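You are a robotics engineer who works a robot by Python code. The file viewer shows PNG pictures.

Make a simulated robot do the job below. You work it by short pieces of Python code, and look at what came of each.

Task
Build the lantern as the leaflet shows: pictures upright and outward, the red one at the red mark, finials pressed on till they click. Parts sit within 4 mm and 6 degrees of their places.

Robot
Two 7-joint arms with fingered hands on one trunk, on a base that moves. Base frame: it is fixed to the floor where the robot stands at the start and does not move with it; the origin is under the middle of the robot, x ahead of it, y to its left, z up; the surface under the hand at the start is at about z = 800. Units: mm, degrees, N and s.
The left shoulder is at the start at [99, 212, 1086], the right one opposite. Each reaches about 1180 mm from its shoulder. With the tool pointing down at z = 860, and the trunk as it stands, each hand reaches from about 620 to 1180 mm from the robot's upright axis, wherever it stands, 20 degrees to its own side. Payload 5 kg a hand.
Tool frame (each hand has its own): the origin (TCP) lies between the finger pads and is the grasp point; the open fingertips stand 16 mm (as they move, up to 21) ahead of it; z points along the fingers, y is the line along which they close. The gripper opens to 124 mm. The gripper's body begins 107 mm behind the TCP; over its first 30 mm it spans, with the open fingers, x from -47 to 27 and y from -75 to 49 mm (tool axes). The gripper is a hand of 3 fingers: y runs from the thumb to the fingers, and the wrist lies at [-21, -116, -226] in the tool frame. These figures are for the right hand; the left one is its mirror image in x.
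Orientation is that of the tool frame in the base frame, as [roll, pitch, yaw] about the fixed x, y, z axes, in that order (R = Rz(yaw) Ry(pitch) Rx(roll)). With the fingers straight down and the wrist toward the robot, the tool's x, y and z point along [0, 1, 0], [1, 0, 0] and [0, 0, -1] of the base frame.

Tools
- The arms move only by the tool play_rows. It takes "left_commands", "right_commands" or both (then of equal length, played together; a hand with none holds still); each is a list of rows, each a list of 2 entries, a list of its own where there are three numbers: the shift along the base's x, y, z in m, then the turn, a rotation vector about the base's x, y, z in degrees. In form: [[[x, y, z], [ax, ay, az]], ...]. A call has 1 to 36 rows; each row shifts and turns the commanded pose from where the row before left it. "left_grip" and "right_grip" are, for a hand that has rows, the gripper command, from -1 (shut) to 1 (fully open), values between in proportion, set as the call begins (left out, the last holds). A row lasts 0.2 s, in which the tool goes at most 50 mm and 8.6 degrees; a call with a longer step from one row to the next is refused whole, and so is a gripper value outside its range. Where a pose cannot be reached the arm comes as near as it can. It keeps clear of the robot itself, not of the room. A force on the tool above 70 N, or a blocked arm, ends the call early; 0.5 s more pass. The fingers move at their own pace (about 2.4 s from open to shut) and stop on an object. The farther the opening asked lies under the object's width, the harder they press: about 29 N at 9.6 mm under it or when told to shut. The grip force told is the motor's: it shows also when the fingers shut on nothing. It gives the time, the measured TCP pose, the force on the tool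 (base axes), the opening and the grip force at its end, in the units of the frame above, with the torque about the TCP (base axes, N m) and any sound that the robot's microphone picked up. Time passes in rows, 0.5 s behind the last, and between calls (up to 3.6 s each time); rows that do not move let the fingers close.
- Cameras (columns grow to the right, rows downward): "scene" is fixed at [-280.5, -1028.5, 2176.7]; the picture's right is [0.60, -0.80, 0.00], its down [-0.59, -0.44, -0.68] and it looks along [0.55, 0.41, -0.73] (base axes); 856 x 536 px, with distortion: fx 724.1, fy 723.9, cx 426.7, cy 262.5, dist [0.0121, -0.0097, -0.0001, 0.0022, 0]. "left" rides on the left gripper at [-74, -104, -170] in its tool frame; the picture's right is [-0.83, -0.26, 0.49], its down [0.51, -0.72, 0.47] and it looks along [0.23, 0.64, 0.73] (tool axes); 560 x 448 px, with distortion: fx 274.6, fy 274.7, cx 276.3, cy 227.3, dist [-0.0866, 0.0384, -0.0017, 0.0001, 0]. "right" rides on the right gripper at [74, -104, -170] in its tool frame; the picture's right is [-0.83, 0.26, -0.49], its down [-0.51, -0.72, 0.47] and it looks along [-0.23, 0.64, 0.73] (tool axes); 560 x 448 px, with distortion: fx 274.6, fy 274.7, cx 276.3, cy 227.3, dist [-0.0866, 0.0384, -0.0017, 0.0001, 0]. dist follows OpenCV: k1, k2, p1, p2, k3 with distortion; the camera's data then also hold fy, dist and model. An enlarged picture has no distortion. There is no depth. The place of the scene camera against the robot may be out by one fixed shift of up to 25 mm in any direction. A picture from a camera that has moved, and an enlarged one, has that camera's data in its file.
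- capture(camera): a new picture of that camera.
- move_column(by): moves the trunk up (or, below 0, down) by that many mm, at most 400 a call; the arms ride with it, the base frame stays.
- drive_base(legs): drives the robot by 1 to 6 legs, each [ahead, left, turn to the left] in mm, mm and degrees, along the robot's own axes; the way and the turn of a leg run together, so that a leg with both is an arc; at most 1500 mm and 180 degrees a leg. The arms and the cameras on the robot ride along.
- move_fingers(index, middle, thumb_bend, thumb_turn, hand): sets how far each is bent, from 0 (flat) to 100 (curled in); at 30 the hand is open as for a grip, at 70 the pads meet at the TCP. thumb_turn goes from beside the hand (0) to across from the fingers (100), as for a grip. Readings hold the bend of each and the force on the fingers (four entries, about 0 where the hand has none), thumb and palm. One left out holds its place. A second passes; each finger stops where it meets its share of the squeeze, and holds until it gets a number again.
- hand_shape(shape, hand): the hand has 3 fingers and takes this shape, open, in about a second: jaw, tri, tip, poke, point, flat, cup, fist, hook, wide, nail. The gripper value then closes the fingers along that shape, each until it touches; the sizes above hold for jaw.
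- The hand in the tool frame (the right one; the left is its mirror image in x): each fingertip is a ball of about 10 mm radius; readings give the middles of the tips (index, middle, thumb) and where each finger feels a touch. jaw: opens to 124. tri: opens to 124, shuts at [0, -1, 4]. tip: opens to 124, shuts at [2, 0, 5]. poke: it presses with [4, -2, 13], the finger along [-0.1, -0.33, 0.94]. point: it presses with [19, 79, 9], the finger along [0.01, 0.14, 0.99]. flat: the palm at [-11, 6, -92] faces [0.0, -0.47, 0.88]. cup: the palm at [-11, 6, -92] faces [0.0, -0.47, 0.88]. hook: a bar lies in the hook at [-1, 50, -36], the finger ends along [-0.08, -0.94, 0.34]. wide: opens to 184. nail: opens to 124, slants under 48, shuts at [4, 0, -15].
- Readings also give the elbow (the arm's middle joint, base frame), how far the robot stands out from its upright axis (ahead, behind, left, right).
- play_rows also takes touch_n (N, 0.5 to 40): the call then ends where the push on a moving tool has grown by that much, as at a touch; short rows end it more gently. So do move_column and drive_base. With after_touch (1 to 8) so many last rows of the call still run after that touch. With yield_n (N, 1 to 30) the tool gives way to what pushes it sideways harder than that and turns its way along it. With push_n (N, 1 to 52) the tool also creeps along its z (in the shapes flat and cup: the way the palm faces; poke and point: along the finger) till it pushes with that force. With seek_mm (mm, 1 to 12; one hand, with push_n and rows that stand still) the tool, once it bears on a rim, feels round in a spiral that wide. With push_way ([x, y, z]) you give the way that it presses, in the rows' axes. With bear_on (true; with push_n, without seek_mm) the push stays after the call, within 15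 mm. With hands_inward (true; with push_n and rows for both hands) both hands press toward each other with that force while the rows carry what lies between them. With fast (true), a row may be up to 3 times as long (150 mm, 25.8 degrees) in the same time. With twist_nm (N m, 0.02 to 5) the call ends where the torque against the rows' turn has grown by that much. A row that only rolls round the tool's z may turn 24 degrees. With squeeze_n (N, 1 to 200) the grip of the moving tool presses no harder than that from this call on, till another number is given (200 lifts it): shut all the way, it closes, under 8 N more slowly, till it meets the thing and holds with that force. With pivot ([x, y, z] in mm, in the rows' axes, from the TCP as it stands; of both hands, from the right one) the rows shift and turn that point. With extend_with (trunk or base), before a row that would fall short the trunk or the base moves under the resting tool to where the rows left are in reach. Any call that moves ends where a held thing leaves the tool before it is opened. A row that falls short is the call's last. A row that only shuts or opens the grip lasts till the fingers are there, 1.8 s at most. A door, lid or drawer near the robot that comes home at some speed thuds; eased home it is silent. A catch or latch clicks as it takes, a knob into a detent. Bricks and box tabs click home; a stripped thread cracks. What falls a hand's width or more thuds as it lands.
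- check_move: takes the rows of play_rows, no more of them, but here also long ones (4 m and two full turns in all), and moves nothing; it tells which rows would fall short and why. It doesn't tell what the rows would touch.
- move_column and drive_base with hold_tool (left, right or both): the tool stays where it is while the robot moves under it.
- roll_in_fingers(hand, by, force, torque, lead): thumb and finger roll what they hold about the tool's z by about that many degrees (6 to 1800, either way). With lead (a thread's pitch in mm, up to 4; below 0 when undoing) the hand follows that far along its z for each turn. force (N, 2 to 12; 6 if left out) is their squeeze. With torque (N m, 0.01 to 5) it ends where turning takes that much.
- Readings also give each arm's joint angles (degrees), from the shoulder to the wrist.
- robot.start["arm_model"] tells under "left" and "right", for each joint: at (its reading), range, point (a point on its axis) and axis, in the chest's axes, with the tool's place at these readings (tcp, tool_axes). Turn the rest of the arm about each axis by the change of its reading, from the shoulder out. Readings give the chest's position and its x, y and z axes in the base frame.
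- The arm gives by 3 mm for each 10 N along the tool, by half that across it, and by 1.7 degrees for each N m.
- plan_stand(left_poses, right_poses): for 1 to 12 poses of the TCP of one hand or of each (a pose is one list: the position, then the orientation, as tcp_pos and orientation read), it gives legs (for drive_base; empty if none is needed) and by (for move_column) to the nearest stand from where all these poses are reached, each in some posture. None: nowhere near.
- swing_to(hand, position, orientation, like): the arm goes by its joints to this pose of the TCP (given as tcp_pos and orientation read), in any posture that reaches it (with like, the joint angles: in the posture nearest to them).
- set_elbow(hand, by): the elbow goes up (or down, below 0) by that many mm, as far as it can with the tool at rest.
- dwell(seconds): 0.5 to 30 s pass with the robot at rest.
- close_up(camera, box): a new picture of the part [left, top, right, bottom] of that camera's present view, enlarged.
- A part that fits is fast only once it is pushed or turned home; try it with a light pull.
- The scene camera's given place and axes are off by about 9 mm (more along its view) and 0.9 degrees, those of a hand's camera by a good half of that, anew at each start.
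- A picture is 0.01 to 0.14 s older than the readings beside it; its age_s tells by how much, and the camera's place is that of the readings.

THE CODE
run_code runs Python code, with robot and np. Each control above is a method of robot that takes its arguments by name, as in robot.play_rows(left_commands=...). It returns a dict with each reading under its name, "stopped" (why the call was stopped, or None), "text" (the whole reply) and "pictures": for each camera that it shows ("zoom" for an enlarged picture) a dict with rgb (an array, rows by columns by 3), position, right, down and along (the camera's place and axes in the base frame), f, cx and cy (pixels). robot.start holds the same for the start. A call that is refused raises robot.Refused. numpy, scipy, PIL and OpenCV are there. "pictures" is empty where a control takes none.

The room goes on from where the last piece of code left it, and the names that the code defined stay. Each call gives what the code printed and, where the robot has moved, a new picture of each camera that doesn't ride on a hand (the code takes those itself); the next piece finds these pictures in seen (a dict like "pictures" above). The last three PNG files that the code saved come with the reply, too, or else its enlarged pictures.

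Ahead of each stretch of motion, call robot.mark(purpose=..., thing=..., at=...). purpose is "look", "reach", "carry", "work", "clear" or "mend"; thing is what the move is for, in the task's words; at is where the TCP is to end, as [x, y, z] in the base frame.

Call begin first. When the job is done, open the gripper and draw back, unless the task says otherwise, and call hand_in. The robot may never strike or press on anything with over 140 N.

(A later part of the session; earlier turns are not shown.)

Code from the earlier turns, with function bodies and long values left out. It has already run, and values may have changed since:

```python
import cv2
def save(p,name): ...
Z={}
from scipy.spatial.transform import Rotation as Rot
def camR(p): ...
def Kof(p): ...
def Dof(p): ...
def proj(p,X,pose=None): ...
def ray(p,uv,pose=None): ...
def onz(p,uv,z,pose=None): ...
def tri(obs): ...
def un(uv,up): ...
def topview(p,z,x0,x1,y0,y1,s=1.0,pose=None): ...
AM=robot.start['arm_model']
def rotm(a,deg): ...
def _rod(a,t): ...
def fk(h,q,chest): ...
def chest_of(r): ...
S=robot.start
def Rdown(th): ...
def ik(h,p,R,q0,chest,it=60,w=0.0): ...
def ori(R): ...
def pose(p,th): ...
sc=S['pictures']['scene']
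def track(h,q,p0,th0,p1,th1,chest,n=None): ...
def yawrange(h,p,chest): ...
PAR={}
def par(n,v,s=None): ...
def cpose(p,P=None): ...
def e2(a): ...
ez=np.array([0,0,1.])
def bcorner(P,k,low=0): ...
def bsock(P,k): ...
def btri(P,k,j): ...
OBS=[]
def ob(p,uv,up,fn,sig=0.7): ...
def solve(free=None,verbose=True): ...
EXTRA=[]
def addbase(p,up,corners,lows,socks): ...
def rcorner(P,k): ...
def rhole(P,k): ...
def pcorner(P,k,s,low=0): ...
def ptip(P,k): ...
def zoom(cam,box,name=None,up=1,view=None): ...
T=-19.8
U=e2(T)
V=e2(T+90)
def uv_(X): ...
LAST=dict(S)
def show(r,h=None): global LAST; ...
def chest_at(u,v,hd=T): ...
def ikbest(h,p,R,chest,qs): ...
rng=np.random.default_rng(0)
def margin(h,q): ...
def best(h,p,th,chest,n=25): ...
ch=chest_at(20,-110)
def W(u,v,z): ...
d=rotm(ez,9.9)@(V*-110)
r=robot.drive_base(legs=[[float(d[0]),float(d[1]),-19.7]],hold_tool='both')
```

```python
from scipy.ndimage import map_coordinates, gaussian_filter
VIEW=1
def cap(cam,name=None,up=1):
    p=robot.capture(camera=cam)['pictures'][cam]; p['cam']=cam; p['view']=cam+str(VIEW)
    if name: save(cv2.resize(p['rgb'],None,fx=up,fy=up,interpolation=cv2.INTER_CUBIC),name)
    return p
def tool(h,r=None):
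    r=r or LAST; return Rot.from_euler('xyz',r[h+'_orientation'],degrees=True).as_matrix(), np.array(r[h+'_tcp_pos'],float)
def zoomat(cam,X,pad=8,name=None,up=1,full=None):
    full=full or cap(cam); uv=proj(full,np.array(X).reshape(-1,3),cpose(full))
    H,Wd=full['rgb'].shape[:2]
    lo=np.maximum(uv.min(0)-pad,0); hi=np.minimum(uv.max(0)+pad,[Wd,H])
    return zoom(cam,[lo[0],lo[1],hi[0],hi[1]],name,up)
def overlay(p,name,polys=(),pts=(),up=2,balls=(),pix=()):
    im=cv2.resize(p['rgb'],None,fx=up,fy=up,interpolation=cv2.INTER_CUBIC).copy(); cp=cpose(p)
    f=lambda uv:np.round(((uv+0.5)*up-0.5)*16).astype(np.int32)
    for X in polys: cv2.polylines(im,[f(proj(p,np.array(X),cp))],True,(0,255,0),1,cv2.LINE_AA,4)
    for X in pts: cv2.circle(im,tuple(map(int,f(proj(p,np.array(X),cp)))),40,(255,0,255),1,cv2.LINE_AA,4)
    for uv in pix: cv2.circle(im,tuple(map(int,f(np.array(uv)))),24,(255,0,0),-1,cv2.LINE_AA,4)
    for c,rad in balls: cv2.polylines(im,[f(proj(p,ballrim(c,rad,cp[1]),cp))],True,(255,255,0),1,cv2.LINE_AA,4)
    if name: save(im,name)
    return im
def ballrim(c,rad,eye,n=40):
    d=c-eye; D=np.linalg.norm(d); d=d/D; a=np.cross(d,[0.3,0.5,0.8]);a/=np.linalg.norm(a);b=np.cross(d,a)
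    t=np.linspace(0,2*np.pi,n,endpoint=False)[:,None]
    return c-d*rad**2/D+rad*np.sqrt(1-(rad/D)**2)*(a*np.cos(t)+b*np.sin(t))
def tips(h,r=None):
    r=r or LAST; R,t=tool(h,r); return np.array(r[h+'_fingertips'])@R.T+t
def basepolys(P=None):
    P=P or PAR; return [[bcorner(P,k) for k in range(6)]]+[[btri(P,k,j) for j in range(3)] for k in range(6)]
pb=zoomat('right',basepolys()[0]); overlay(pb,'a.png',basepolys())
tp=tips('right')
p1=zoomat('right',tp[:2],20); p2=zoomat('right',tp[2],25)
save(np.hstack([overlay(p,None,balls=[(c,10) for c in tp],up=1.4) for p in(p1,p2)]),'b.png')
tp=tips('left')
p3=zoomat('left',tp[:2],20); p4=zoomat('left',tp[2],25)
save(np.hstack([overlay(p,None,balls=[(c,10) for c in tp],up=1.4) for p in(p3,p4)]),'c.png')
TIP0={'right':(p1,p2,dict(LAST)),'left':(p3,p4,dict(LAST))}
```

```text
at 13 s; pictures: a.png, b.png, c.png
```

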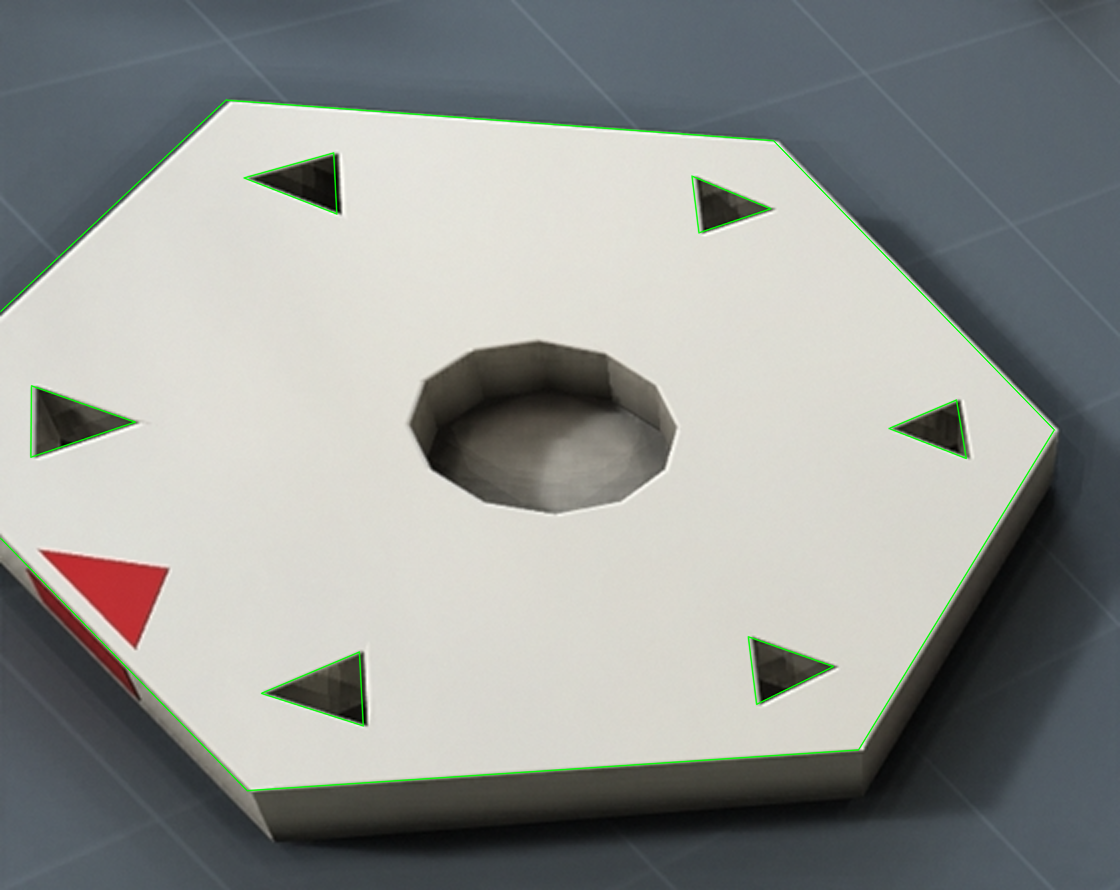

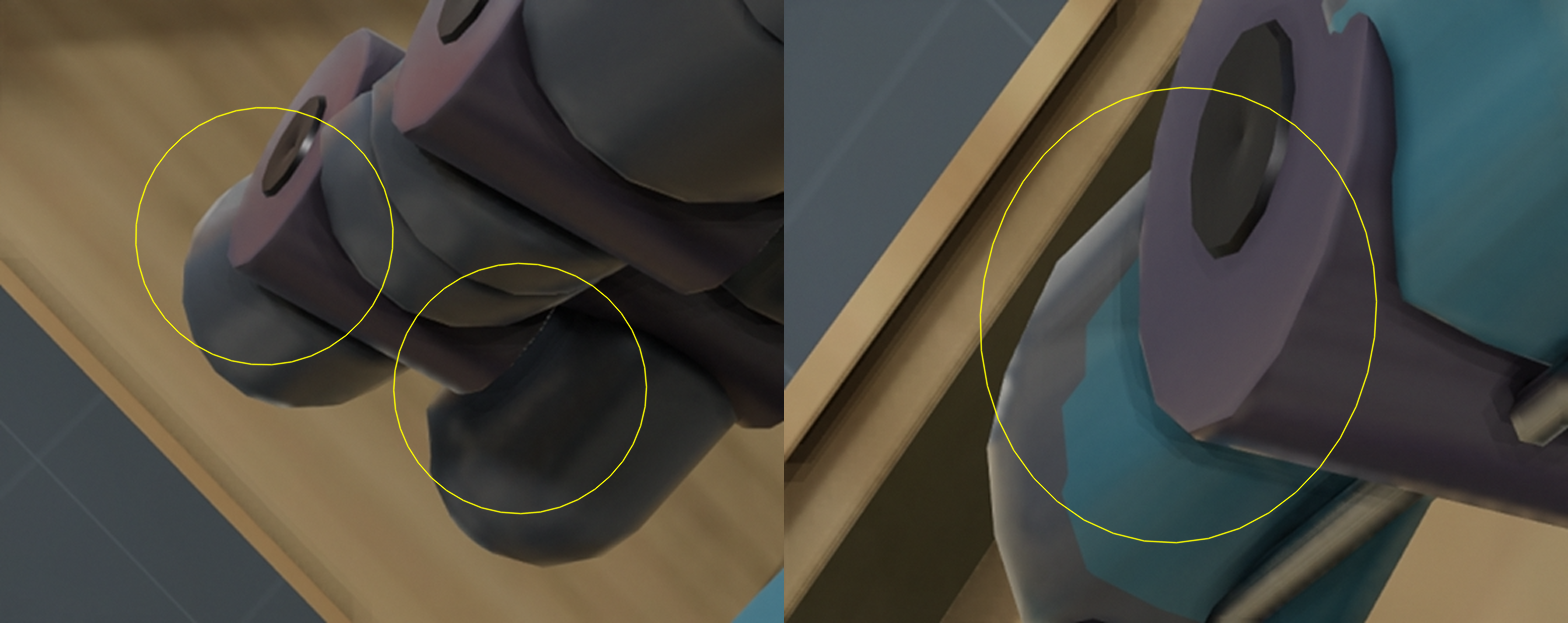

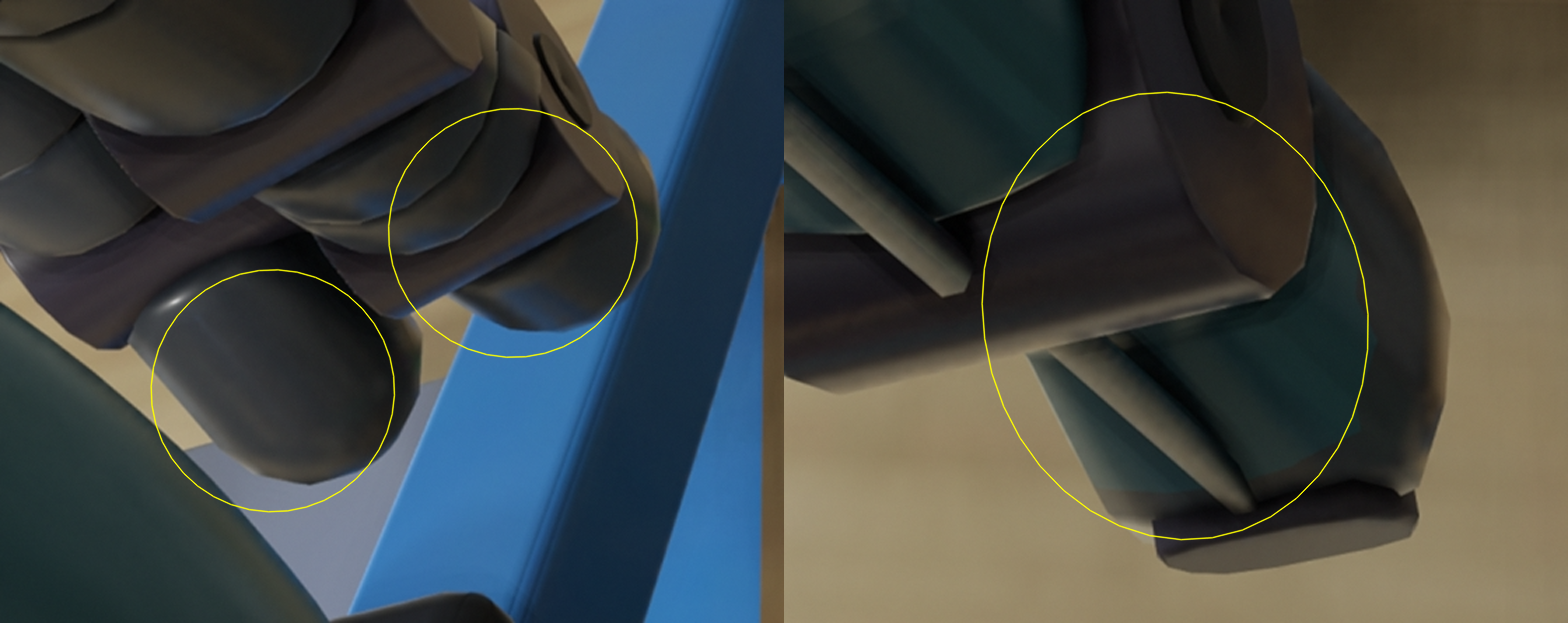

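```python
def gray(p,sig=0.8):
    if '_g' not in p: p['_g']=gaussian_filter(p['rgb'].astype(float).mean(2),sig)
    return p['_g']
def edge_pts(img,a,b,search,sign,t0=0.15,t1=0.85,n=None,minG=2.0):
    a=np.array(a);b=np.array(b);L=np.linalg.norm(b-a); d=(b-a)/L; nr=np.array([-d[1],d[0]])
    n=n or int(np.clip(L*(t1-t0)/1.5,6,80)); s=np.arange(-search,search+.01,0.25); out=[]
    for t in np.linspace(t0,t1,n):
        c=a+(b-a)*t; xy=c+s[:,None]*nr
        if xy[:,0].min()<2 or xy[:,1].min()<2 or xy[:,0].max()>img.shape[1]-3 or xy[:,1].max()>img.shape[0]-3: continue
        v=map_coordinates(img,xy[:,::-1].T,order=1); g=np.gradient(gaussian_filter(v,2),0.25)
        g=np.abs(g) if sign==0 else g*sign
        i=int(np.argmax(g))
        if g[i]<minG or i<2 or i>len(s)-3: continue
        lo=max(i-6,0);hi=min(i+7,len(s)); w=np.clip(g[lo:hi]-0.5*g[i],0,None)
        out.append(c+nr*(w@s[lo:hi])/w.sum())
    return np.array(out),n
def fitline(pts,tol=0.6):
    bestm=None
    for _ in range(60):
        i,j=rng.choice(len(pts),2,replace=False); d=pts[j]-pts[i]; d/=np.linalg.norm(d)+1e-9
        m=np.abs((pts-pts[i])@np.array([-d[1],d[0]]))<tol
        if bestm is None or m.sum()>bestm.sum(): bestm=m
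    q=pts[bestm]; c=q.mean(0); d=np.linalg.svd(q-c)[2][0]; return c,d,bestm
def refine_poly(p,uv,inside_dark,search=6,img=None,frac=0.6,maxang=8):
    img=gray(p) if img is None else img; uv=np.array(uv); n=len(uv); ctr=uv.mean(0); lines=[]
    for i in range(n):
        a,b=uv[i],uv[(i+1)%n]; d=(b-a)/np.linalg.norm(b-a); nr=np.array([-d[1],d[0]])
        out=np.sign(nr@(a-ctr)); sign=0 if inside_dark is None else (out if inside_dark else -out)
        pts,N=edge_pts(img,a,b,search,sign)
        if len(pts)<max(4,N*frac): lines.append(None); continue
        c,dd,m=fitline(pts)
        lines.append((c,dd,pts[m]) if m.sum()>=N*frac and abs(dd@d)>np.cos(np.radians(maxang)) else None)
    cs=[]
    for i in range(n):
        l1,l2=lines[i-1],lines[i]
        if l1 is None or l2 is None: cs.append(None); continue
        t=np.linalg.solve(np.array([l1[1],-l2[1]]).T,l2[0]-l1[0]); cs.append(l1[0]+t[0]*l1[1])
    return cs,lines
def addview(p,sd=(0.04,0.2)):
    if p['cam']!='scene' and 'v_'+p['view'] not in PAR: par('v_'+p['view'],np.zeros(6),np.array([sd[0]]*3+[sd[1]]*3))
def meas_base(p,shift=(0,0),search=6,add=True,skip=()):
    cp=cpose(p); found=[]; err=[]
    items=[([lambda P,k=k:bcorner(P,k) for k in range(6)],False,0.35)]+[([lambda P,k=k,j=j:btri(P,k,j) for j in range(3)],True,0.6) for k in range(6) if k not in skip]
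    for fns,dark,frac in items:
        uv=proj(p,np.array([f(PAR) for f in fns]),cp); uv0=uv+np.array(shift)
        cs,_=refine_poly(p,uv0,dark,search,frac=frac*0.7,maxang=12)
        d=[c-u for c,u in zip(cs,uv0) if c is not None]
        if not d: continue
        uv1=np.array([c if c is not None else u+np.mean(d,0) for c,u in zip(cs,uv0)])
        cs,_=refine_poly(p,uv1,dark,2.5,frac=frac)
        for f,c,u in zip(fns,cs,uv):
            if c is not None:
                found.append(c); err.append(c-u)
                if add: OBS.append((p,c,f,0.4))
    if add: addview(p)
    err=np.array(err)
    if len(err): print(p['view'],'n',len(found),'mean err px',err.mean(0),'sd',err.std(0))
    return found
# replace the hand-picked base corners by edge fits
OBS[:]=[o for o in OBS if not((o[0] is Z['base'] or o[0] is Z['rbase']) and o[3]<1)]
f1=meas_base(Z['base'],skip=(0,)); f2=meas_base(Z['rbase']); f3=meas_base(pb)
for k in Z: addview(Z[k])
par('candle',[660,-770,855,870])
ob(Z['scand'],(940,246),1.5,lambda P:P['candle'][[0,1,3]],1.5); ob(Z['rroof'],(1005,149),2,lambda P:P['candle'][[0,1,3]],1.5)
ob(Z['scand'],(918,315),1.5,lambda P:P['candle'][:3],2); ob(Z['rroof'],(978,170),2,lambda P:P['candle'][:3],2)
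par('finz',[830.])
FIN={1:[(Z['posts'],(931,225),1.5),(Z['lposts'],(232,24),2),(Z['lpan'],(270,742),2)],2:[(Z['span2'],(118,266),1.5),(Z['lpan'],(1089,478),2),(Z['rpan'],(430,508),2)],
 3:[(Z['span2'],(869,623),1.5),(Z['rpan'],(928,798),2)],4:[(Z['scand'],(234,389),1.5),(Z['rroof'],(681,219),2)],5:[(Z['rroof'],(210,105),2)]}
for k,l in FIN.items():
    par(f'fin{k}',onz(l[0][0],un(l[0][1],l[0][2]),830,cpose(l[0][0]))[:2])
    for p,uv,up in l: ob(p,uv,up,lambda P,k=k:np.r_[P[f'fin{k}'],P['finz']],1.0)
s=solve()
D=np.linalg.norm(PAR['candle'][:3]-sc['position']); print('candle dia',228/1.5/Z['scand']['f']*D*0.95, 'finial dia',97/1.5/Z['scand']['f']*D*.96)
X=onz(pb,un([(409,425),(678,428),(538,340),(556,514)],2),PAR['base'][2],cpose(pb)); print(np.linalg.norm(X-PAR['base'][:3],axis=1))
save(np.hstack([overlay(Z['base'],None,pix=f1,up=1.0)[:445],overlay(pb,None,pix=f3,up=1.0)]),'a.png')
```

```text
scene0 n 21 mean err px [-0.53 -0.1 ] sd [0.64 0.22]
right0 n 24 mean err px [-0.58  0.01] sd [0.58 0.53]
right1 n 24 mean err px [1.94 0.23] sd [0.62 0.57]
rms 0.878409219535756 347
c_scene [  0.09  -0.25   0.38 -10.97  -8.78  -1.23] +- [0.06 0.16 0.17 4.92 3.28 9.1 ]
c_left [ 0.38 -0.71 -0.08 -2.87 -0.1  -0.85] +- [0.24 0.27 0.19 3.06 2.45 2.44]
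c_right [-0.31 -0.27  0.11 -0.24  4.17  4.56] +- [0.12 0.12 0.17 2.49 2.92 2.62]
base [ 571.96 -375.19  827.07  -19.81] +- [2.79 2.59 3.3  0.23]
bdim [88.51 66.35  8.85 19.72] +- [0.57 0.43 0.06 0.51]
roof [ 465.35 -631.94  812.51  -19.85] +- [2.93 2.85 3.55 0.24]
rdim [82.62] +- [0.59]
rack [ 911.71 -132.91  905.98  -19.66   90.63   57.59  820.92] +- [4.01 3.56 2.97 0.24 0.59 0.49 3.39]
hold [710.43 -51.16 939.59 -19.75  75.15  85.78] +- [3.04 3.4  2.86 0.28 0.57 0.68]
v_right0 [-0.02 -0.01 -0.02  0.05 -0.11  0.04] +- [0.03 0.03 0.03 0.19 0.19 0.19]
v_right1 [ 0.02  0.01  0.02 -0.05  0.1  -0.06] +- [0.03 0.03 0.03 0.19 0.19 0.19]
v_left0 [ 0.   -0.01  0.    0.    0.01  0.01] +- [0.04 0.04 0.04 0.2  0.2  0.2 ]
candle [ 654.13 -771.36  852.37  872.86] +- [3.57 3.48 3.65 3.51]
finz [825.23] +- [3.35]
fin1 [ 802.38 -119.35] +- [3.54 3.45]
fin2 [ 766.96 -351.68] +- [3.32 2.86]
fin3 [ 780.5  -626.09] +- [3.55 3.16]
fin4 [ 589.89 -678.37] +- [3.08 3.06]
fin5 [ 546.15 -527.52] +- [2.87 2.69]
candle dia 38.113854768625735 finial dia 16.385790194157103
[20.51 20.85 20.62 20.73]
at 13 s; pictures: a.png
```

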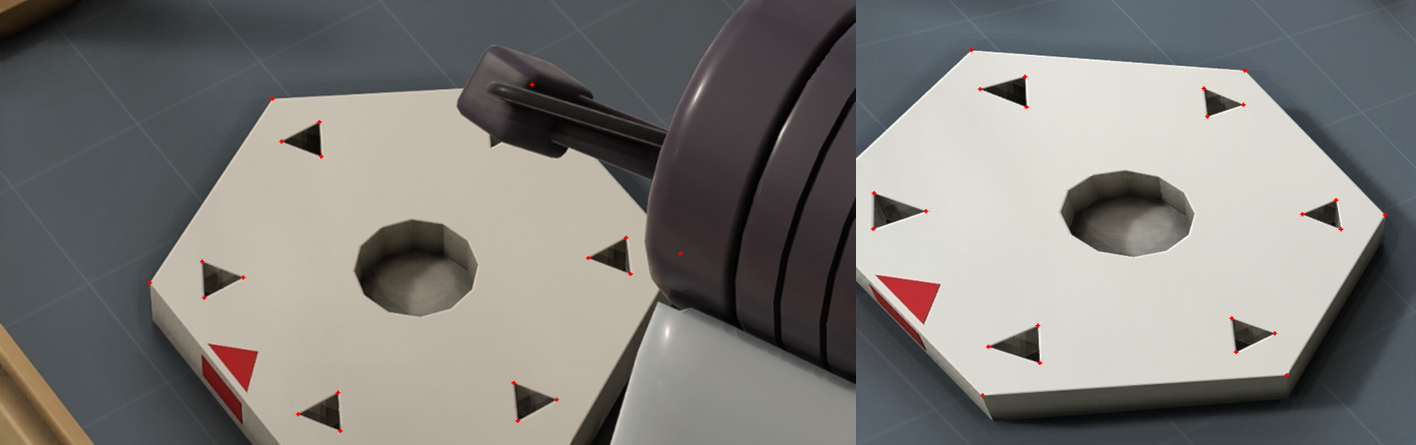

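```python
from scipy.spatial.transform import Slerp
def mkrows(h,wps,v=38,w=7.5,rnd=40,start=None,nmin=1,ease=True):
    """wps: list of (pos, R or heading or None). Rounded polyline, eased speed."""
    R0,p0=start or tool(h)
    Ps=[p0];Rs=[R0]
    for p,R in wps:
        Ps.append(np.array(p,float)); Rs.append(Rs[-1] if R is None else (Rdown(R) if np.ndim(R)==0 else R))
    pts=[];rots=[]
    seg=[]
    for i in range(len(Ps)-1):
        rv=Rot.from_matrix(Rs[i+1]@Rs[i].T).as_rotvec()
        seg.append((Ps[i+1]-Ps[i],rv,max(np.linalg.norm(Ps[i+1]-Ps[i])/v,np.degrees(np.linalg.norm(rv))/w,1e-3)))
    # each segment's progress is a smoothed ramp; overlaps round the corners
    dur=np.array([s[2] for s in seg]); t0=np.r_[0,np.cumsum(dur)]
    tau=min(rnd/v*2,2.5) if ease else 1e-3
    tot=t0[-1]+tau; N=max(int(np.ceil(tot-1e-6)),nmin); ts=np.linspace(0,tot,N+1)
    def prog(i,t):
        tt=t-np.linspace(0,tau,41); return np.clip((tt-t0[i])/dur[i],0,1).mean()
    poses=[]
    for t in ts:
        p=p0.copy();R=R0.copy()
        for i,s in enumerate(seg):
            a=prog(i,t); p=p+a*s[0]; R=Rot.from_rotvec(a*s[1]).as_matrix()@R
        poses.append((p,R))
    rows=[[((b[0]-a[0])/1000).tolist(),np.degrees(Rot.from_matrix(b[1]@a[1].T).as_rotvec()).tolist()] for a,b in zip(poses,poses[1:])]
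    return rows
STILL=[[0,0,0],[0,0,0]]
def gv(wd): return float(np.clip(2*wd/124-1,-1,1))
def play(h,rows,grip=None,quiet=False,**kw):
    global VIEW,LAST
    a={h+'_commands':rows}
    if grip is not None: a[h+'_grip']=grip
    r=robot.play_rows(**a,**kw); VIEW+=1
    if quiet: LAST=r
    else: show(r,h)
    return r
def go(h,wps,grip=None,purpose=None,thing=None,check=True,v=38,w=7.5,rnd=40,**kw):
    rows=mkrows(h,wps,v,w,rnd)
    assert len(rows)<=36,len(rows)
    if check:
        c=robot.check_move(**{h+'_commands':rows})
        if 'every row is in reach' not in c['text']: print(c['text']); raise RuntimeError('not in reach')
    if purpose: robot.mark(purpose=purpose,thing=thing,at=[float(x) for x in wps[-1][0]])
    return play(h,rows,grip,**kw)
def tcp_for(X,th,off): return np.array(X,float)-Rdown(th)@np.array(off,float)
th=T-10
g=tcp_for([*PAR['candle'][:2],845],th,[-3,0,0])
r=go('right',[(g+[0,0,110],th+0),(g+[0,0,70],None)],grip=gv(72),purpose='reach',thing='candle')
pr=cap('right','a.png',2)
```

```text
t 15.2 stopped None {"right joints allow a turn about the tool's z of": [100.0, -10.0]}
  right [652.1, -768.6, 914.5] [-180.0, -0.2, 60.5] F [-0.9, -0.1, 1.0] T [0.0, 0.0, 0.0] w 71.9 g 0.1
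   q [-34.8, 135.9, 34.3, 87.7, 73.9, -32.5, 66.2] elbow [160.1, -739.1, 1366.2] tips [[8.1, 45.7, 5.1], [-14.7, 45.4, 4.8], [-0.1, -47.3, 4.1]] ff [0.0, 0.1, 0.0, 0.1, 0.0, 0.0]
at 15 s; pictures: scene, a.png
```

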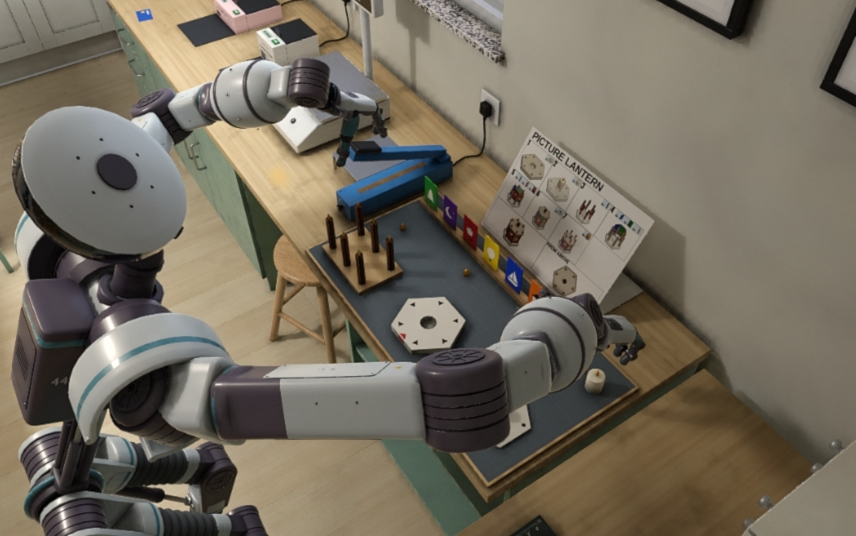

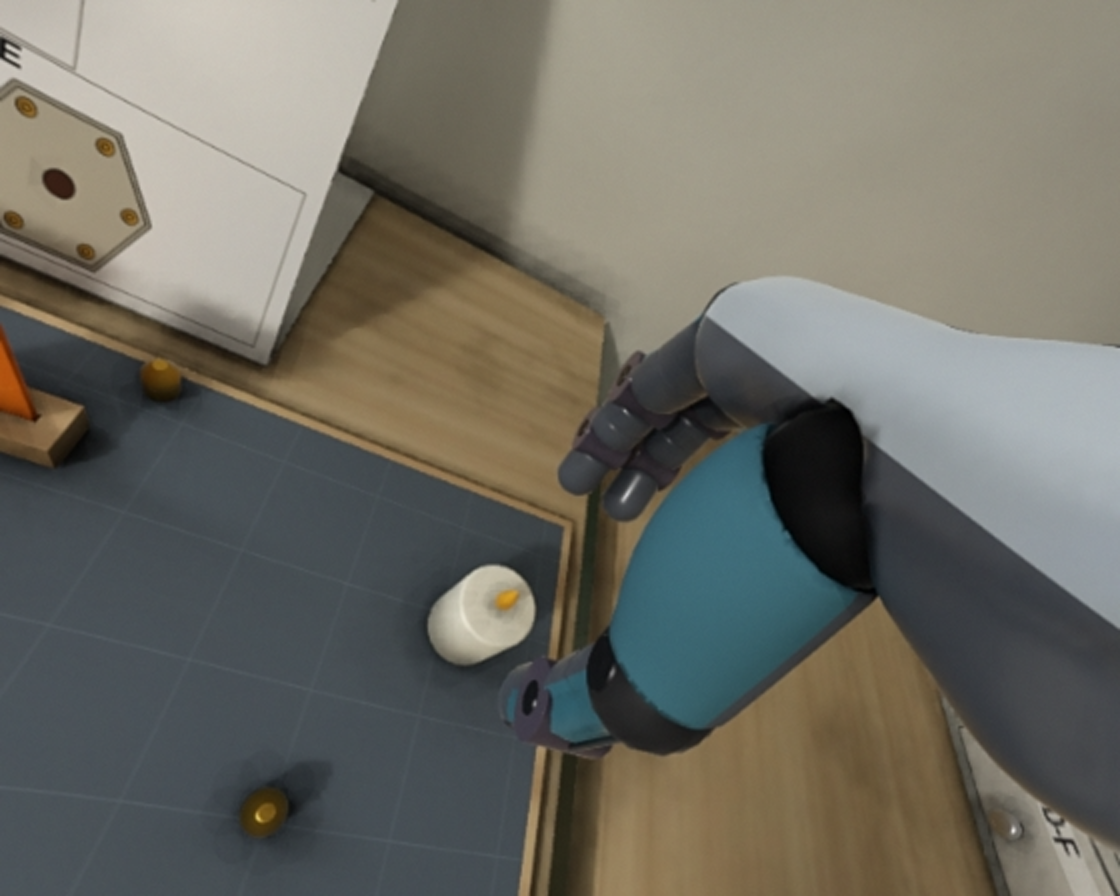

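```python
def fin(k,P=None): P=P or PAR; return np.r_[P[f'fin{k}'],P['finz']]
za=zoomat('right',PAR['candle'][:3],45,full=pr); zb=zoomat('right',fin(3),40,full=pr); zc=zoomat('right',fin(4),40,full=pr)
overlay(za,'a.png',pts=[PAR['candle'][:3],PAR['candle'][[0,1,3]]])
overlay(zb,'b.png',pts=[fin(3)]); overlay(zc,'c.png',pts=[fin(4)])
zs=zoomat('scene',basepolys()[0],5); meas_base(zs);
```

```text
scene2 n 24 mean err px [0.35 0.  ] sd [0.22 0.2 ]
at 15 s; pictures: a.png, b.png, c.png
```

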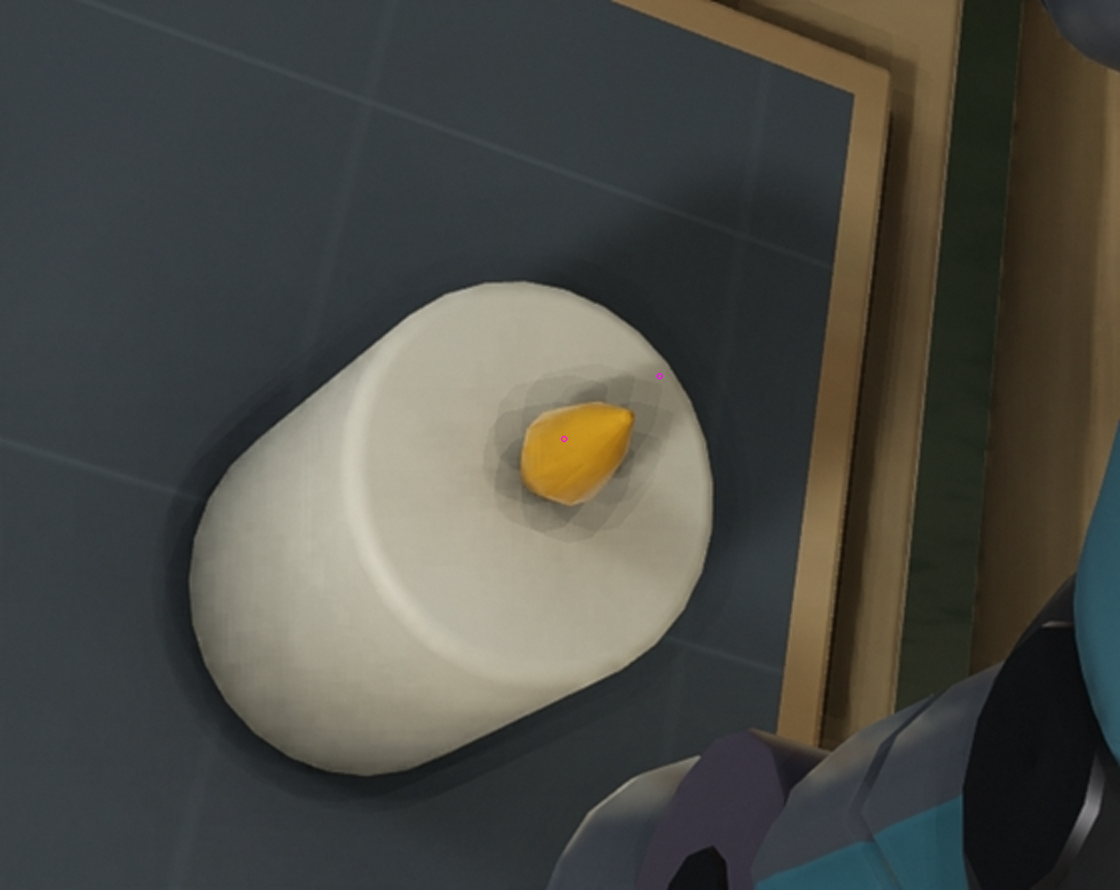

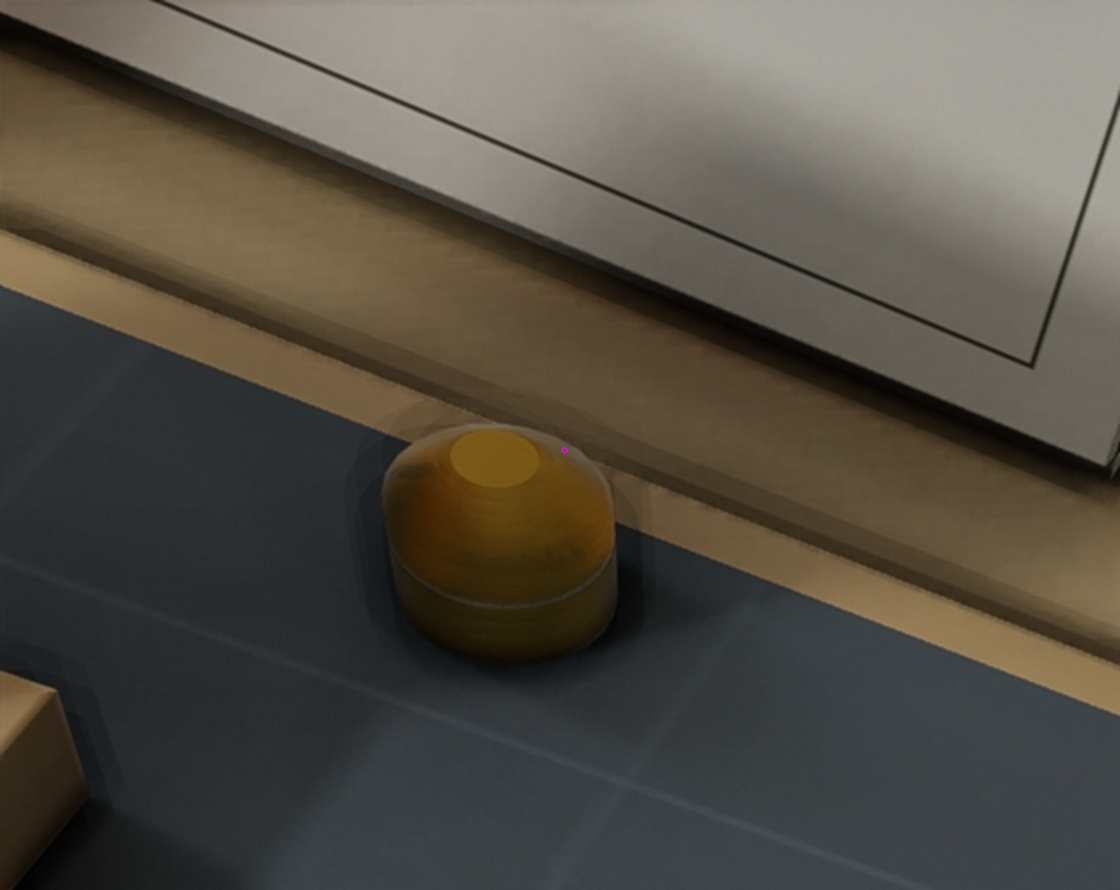

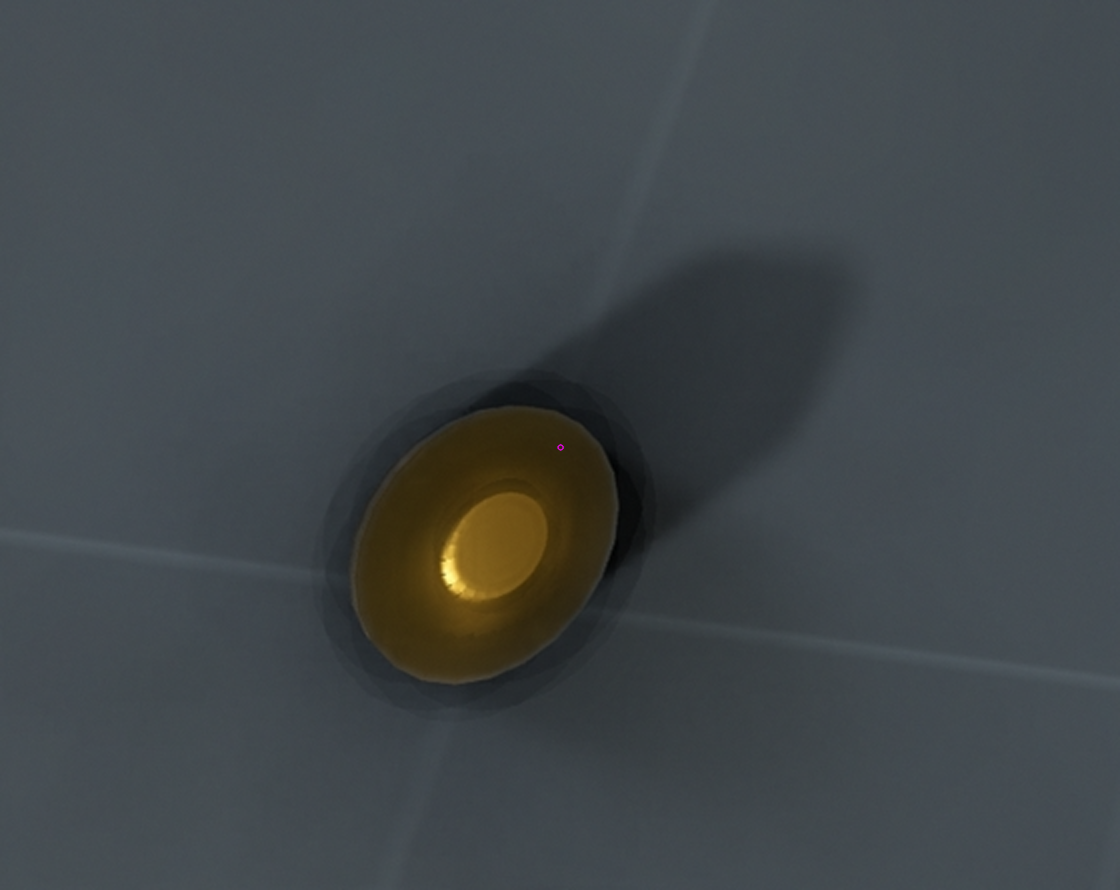

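```python
addview(za)
ob(za,(634,413),2,lambda P:P['candle'][[0,1,3]],1.5); ob(za,(529,481),2,lambda P:P['candle'][:3],2)
ob(zb,(494,459),2,lambda P:fin(3,P),0.7); ob(zc,(494,546),2,lambda P:fin(4,P),0.7)
s=solve()
```

```text
rms 0.8480505040030435 409
c_scene [  0.12  -0.41   0.27  -6.91 -10.    18.84] +- [0.04 0.11 0.11 2.35 2.36 3.85]
c_left [ 0.29 -0.67 -0.18 -0.98 -0.18 -1.11] +- [0.22 0.24 0.16 2.55 2.38 2.48]
c_right [-0.21 -0.35 -0.01 -2.26  0.22  7.47] +- [0.09 0.09 0.12 1.7  1.64 2.12]
base [ 572.71 -374.09  831.48  -19.64] +- [2.16 2.01 2.92 0.15]
bdim [87.38 65.51  8.75 19.47] +- [0.3  0.22 0.03 0.5 ]
roof [ 468.25 -627.88  816.99  -19.67] +- [1.55 1.34 3.14 0.18]
rdim [81.58] +- [0.37]
rack [ 906.55 -134.4   910.16  -19.5    89.42   56.81  826.35] +- [3.03 2.85 2.62 0.17 0.29 0.35 2.76]
hold [708.2  -54.   942.96 -19.61  74.24  84.66] +- [2.67 2.75 2.61 0.22 0.4  0.5 ]
v_right0 [-0.02 -0.01 -0.02  0.03 -0.11  0.06] +- [0.03 0.03 0.03 0.18 0.19 0.19]
v_right1 [ 0.03  0.01  0.02 -0.04  0.13 -0.05] +- [0.03 0.03 0.03 0.18 0.2  0.19]
v_left0 [ 0.   -0.01  0.   -0.    0.    0.01] +- [0.04 0.04 0.04 0.2  0.2  0.2 ]
candle [ 655.07 -764.75  855.22  876.56] +- [1.44 1.27 2.73 2.65]
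finz [830.73] +- [2.68]
fin1 [ 798.63 -121.35] +- [2.83 2.78]
fin2 [ 764.27 -350.68] +- [2.38 2.2 ]
fin3 [ 778.81 -621.22] +- [1.99 1.69]
fin4 [ 590.41 -673.51] +- [1.44 1.33]
fin5 [ 547.18 -524.71] +- [1.81 1.68]
v_right2 [-0.01  0.    0.    0.01 -0.02 -0.03] +- [0.04 0.04 0.04 0.2  0.2  0.2 ]
at 15 s; pictures: none, as the robot has not moved
```

```python
tp=tips('right')
p1=zoomat('right',tp[:2],20,full=pr); p2=zoomat('scene',tp,12)
overlay(p1,'a.png',balls=[(c,10) for c in tp],up=2); overlay(p2,'b.png',balls=[(c,10) for c in tp],up=1.5)
p3=zoomat('scene',tips('left'),12); overlay(p3,'c.png',balls=[(c,10) for c in tips('left')],up=1.5)
TIP1=(p1,p2,p3,dict(LAST))
```

```text
at 15 s; pictures: a.png, b.png, c.png
```

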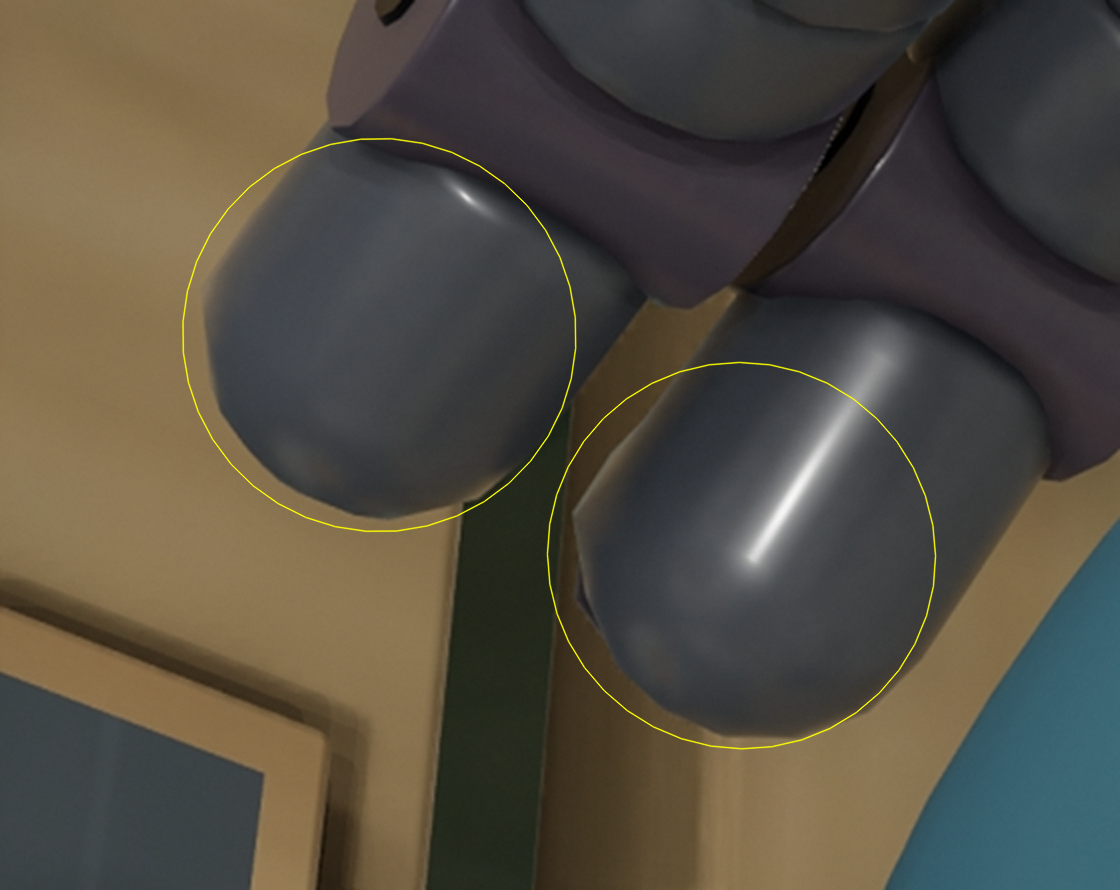

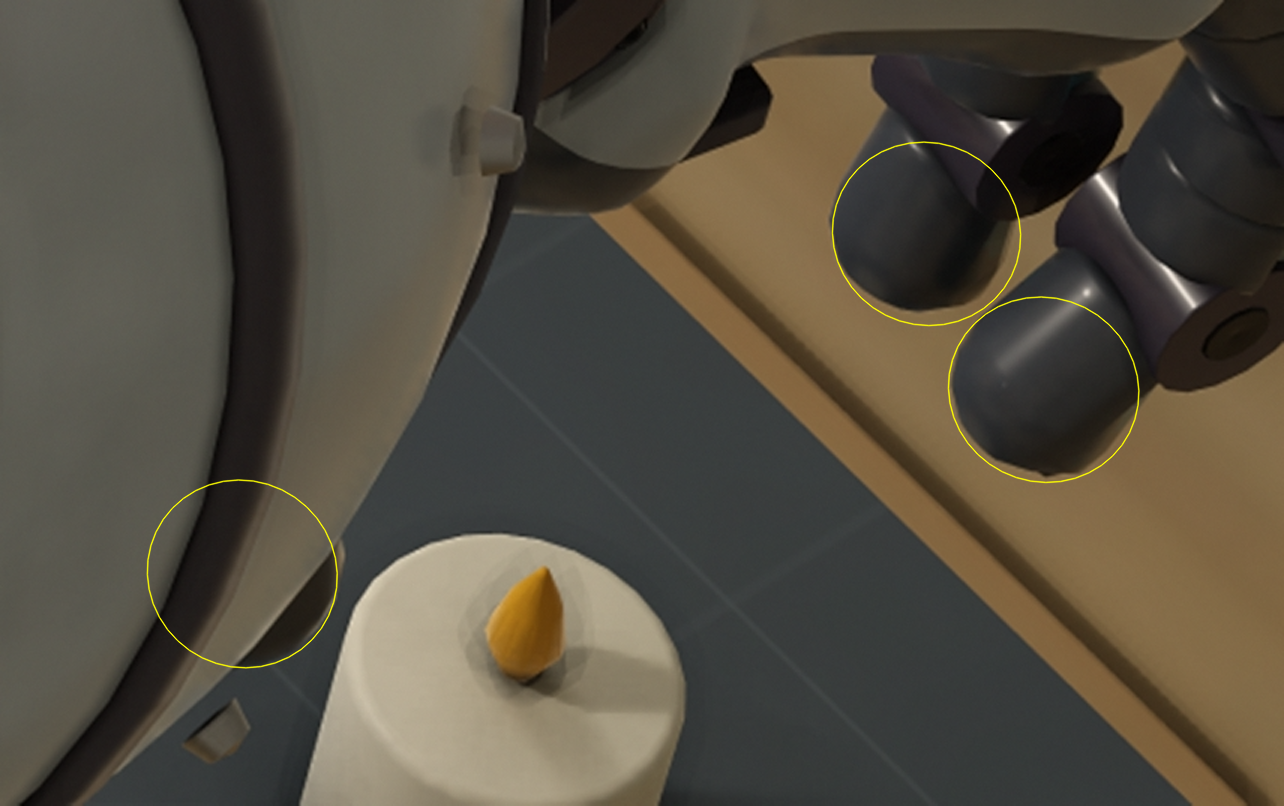

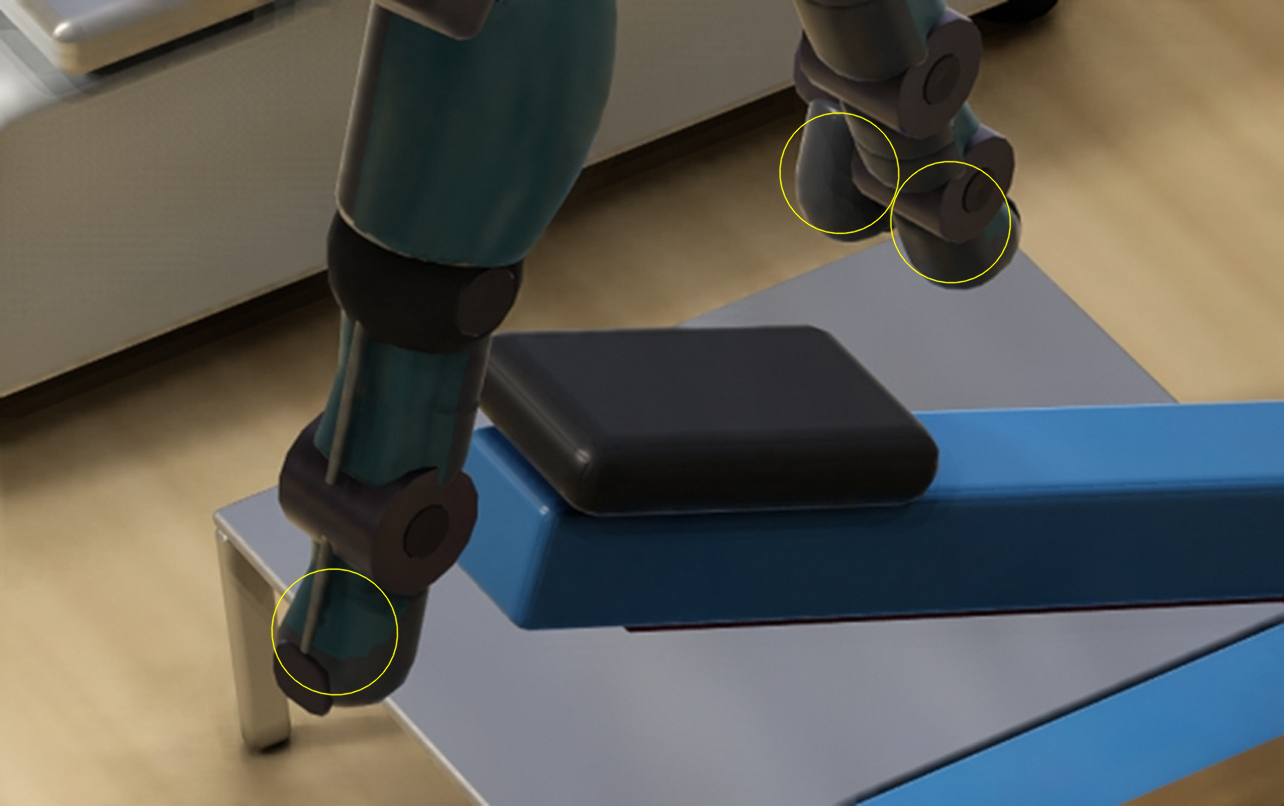

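```python
tp=tips('right'); tl=tips('left')
ob(p1,(388,334),2,lambda P,X=tp[0]:X,4); ob(p1,(754,555),2,lambda P,X=tp[1]:X,4)
ob(p2,(918,224),1.5,lambda P,X=tp[0]:X,3); ob(p2,(1039,386),1.5,lambda P,X=tp[1]:X,3)
for uv,X in zip([(961,232),(852,184),(348,640)],tl): ob(p3,uv,1.5,lambda P,X=X:X,3)
tl0=tips('left',TIP0['left'][2]); q=TIP0['left'][0]
ob(q,(542,216),1.4,lambda P,X=tl0[0]:X,5); ob(q,(305,370),1.4,lambda P,X=tl0[1]:X,5)
EXTRA.clear()
s=solve()
th=T-10
g=tcp_for([*PAR['candle'][:2],PAR['candle'][2]-7],th,[-3,0,0]); print(g)
r=go('right',[(g,th)],purpose='reach',thing='candle',v=25)
r=play('right',[STILL],grip=-1,squeeze_n=14)
pr=cap('right','a.png',2)
```

```text
rms 0.8420352088827504 426
c_scene [ 0.14 -0.43  0.27 -7.85 -9.91 11.82] +- [0.04 0.06 0.03 1.65 1.21 1.07]
c_left [ 0.21 -0.63 -0.18 -5.1   0.3  -0.45] +- [0.17 0.21 0.1  1.16 0.91 1.4 ]
c_right [-0.2  -0.39 -0.01 -2.91  0.19  7.13] +- [0.06 0.06 0.05 0.47 0.4  0.59]
base [ 573.37 -371.77  828.9   -19.62] +- [0.53 0.4  0.87 0.05]
bdim [87.91 65.91  8.8  19.48] +- [0.1  0.07 0.02 0.5 ]
roof [ 468.39 -627.15  814.15  -19.65] +- [0.54 0.34 1.4  0.1 ]
rdim [82.07] +- [0.27]
rack [ 908.9  -130.82  908.5   -19.51   89.96   57.14  824.23] +- [0.93 0.64 0.83 0.09 0.14 0.31 0.97]
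hold [709.43 -49.79 941.42 -19.6   74.8   85.27] +- [0.95 0.79 1.07 0.18 0.32 0.42]
v_right0 [-0.01  0.   -0.02 -0.04 -0.07  0.09] +- [0.03 0.03 0.03 0.18 0.18 0.19]
v_right1 [ 0.03  0.02  0.02 -0.1   0.18 -0.05] +- [0.03 0.03 0.03 0.19 0.2  0.19]
v_left0 [-0.01  0.   -0.   -0.01 -0.05 -0.03] +- [0.04 0.04 0.04 0.2  0.2  0.2 ]
candle [ 655.64 -764.9   853.51  874.98] +- [0.41 0.35 0.92 0.75]
finz [828.91] +- [0.72]
fin1 [ 800.15 -117.71] +- [0.83 0.65]
fin2 [ 765.58 -348.48] +- [0.75 0.56]
fin3 [ 780.22 -620.29] +- [0.65 0.35]
fin4 [ 590.49 -673.  ] +- [0.36 0.33]
fin5 [ 547.37 -523.44] +- [0.76 0.65]
v_right2 [-0.03 -0.01 -0.    0.08 -0.16 -0.06] +- [0.04 0.04 0.04 0.19 0.2  0.2 ]
[ 657.13 -762.3   846.51]
t 16.8 stopped None {"right joints allow a turn about the tool's z of": [80.0, -10.0]}
  right [659.2, -762.0, 847.5] [-179.7, 0.2, 59.9] F [0.5, -0.2, -0.1] T [-0.02, -0.01, -0.04] w 71.9 g 0.0
   q [-43.8, 136.4, 38.8, 84.8, 65.8, -32.4, 72.1] elbow [181.8, -741.2, 1320.7] tips [[8.1, 45.7, 5.1], [-14.7, 45.4, 4.8], [-0.1, -47.3, 4.1]] ff [0.0, 0.0, 0.0, 0.1, 0.0, 0.0]
t 19.0 stopped None {'left_mean force': [0.13, -0.07, -0.19], 'right_mean force': [0.13, 0.09, 0.12], 'right_touch': [[4.2, 15.7, 5.1], [-13.1, 16.4, 5.2], [-0.7, -19.1, 3.2]], "right joints allow a turn about the tool's z of": [80.0, -10.0]}
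  right [659.2, -762.1, 847.3] [-179.7, 0.2, 59.9] F [-0.3, -0.3, -0.8] T [0.01, -0.02, 0.0] w 30.7 g 9.5
   q [-43.8, 136.4, 38.8, 84.8, 65.7, -32.4, 72.2] elbow [181.8, -741.2, 1320.7] tips [[7.8, 22.8, 5.0], [-15.1, 23.5, 5.3], [0.7, -26.7, 3.4]] ff [5.7, 3.6, 0.0, 0.0, 10.1, 0.0]
at 19 s; pictures: scene, a.png
```

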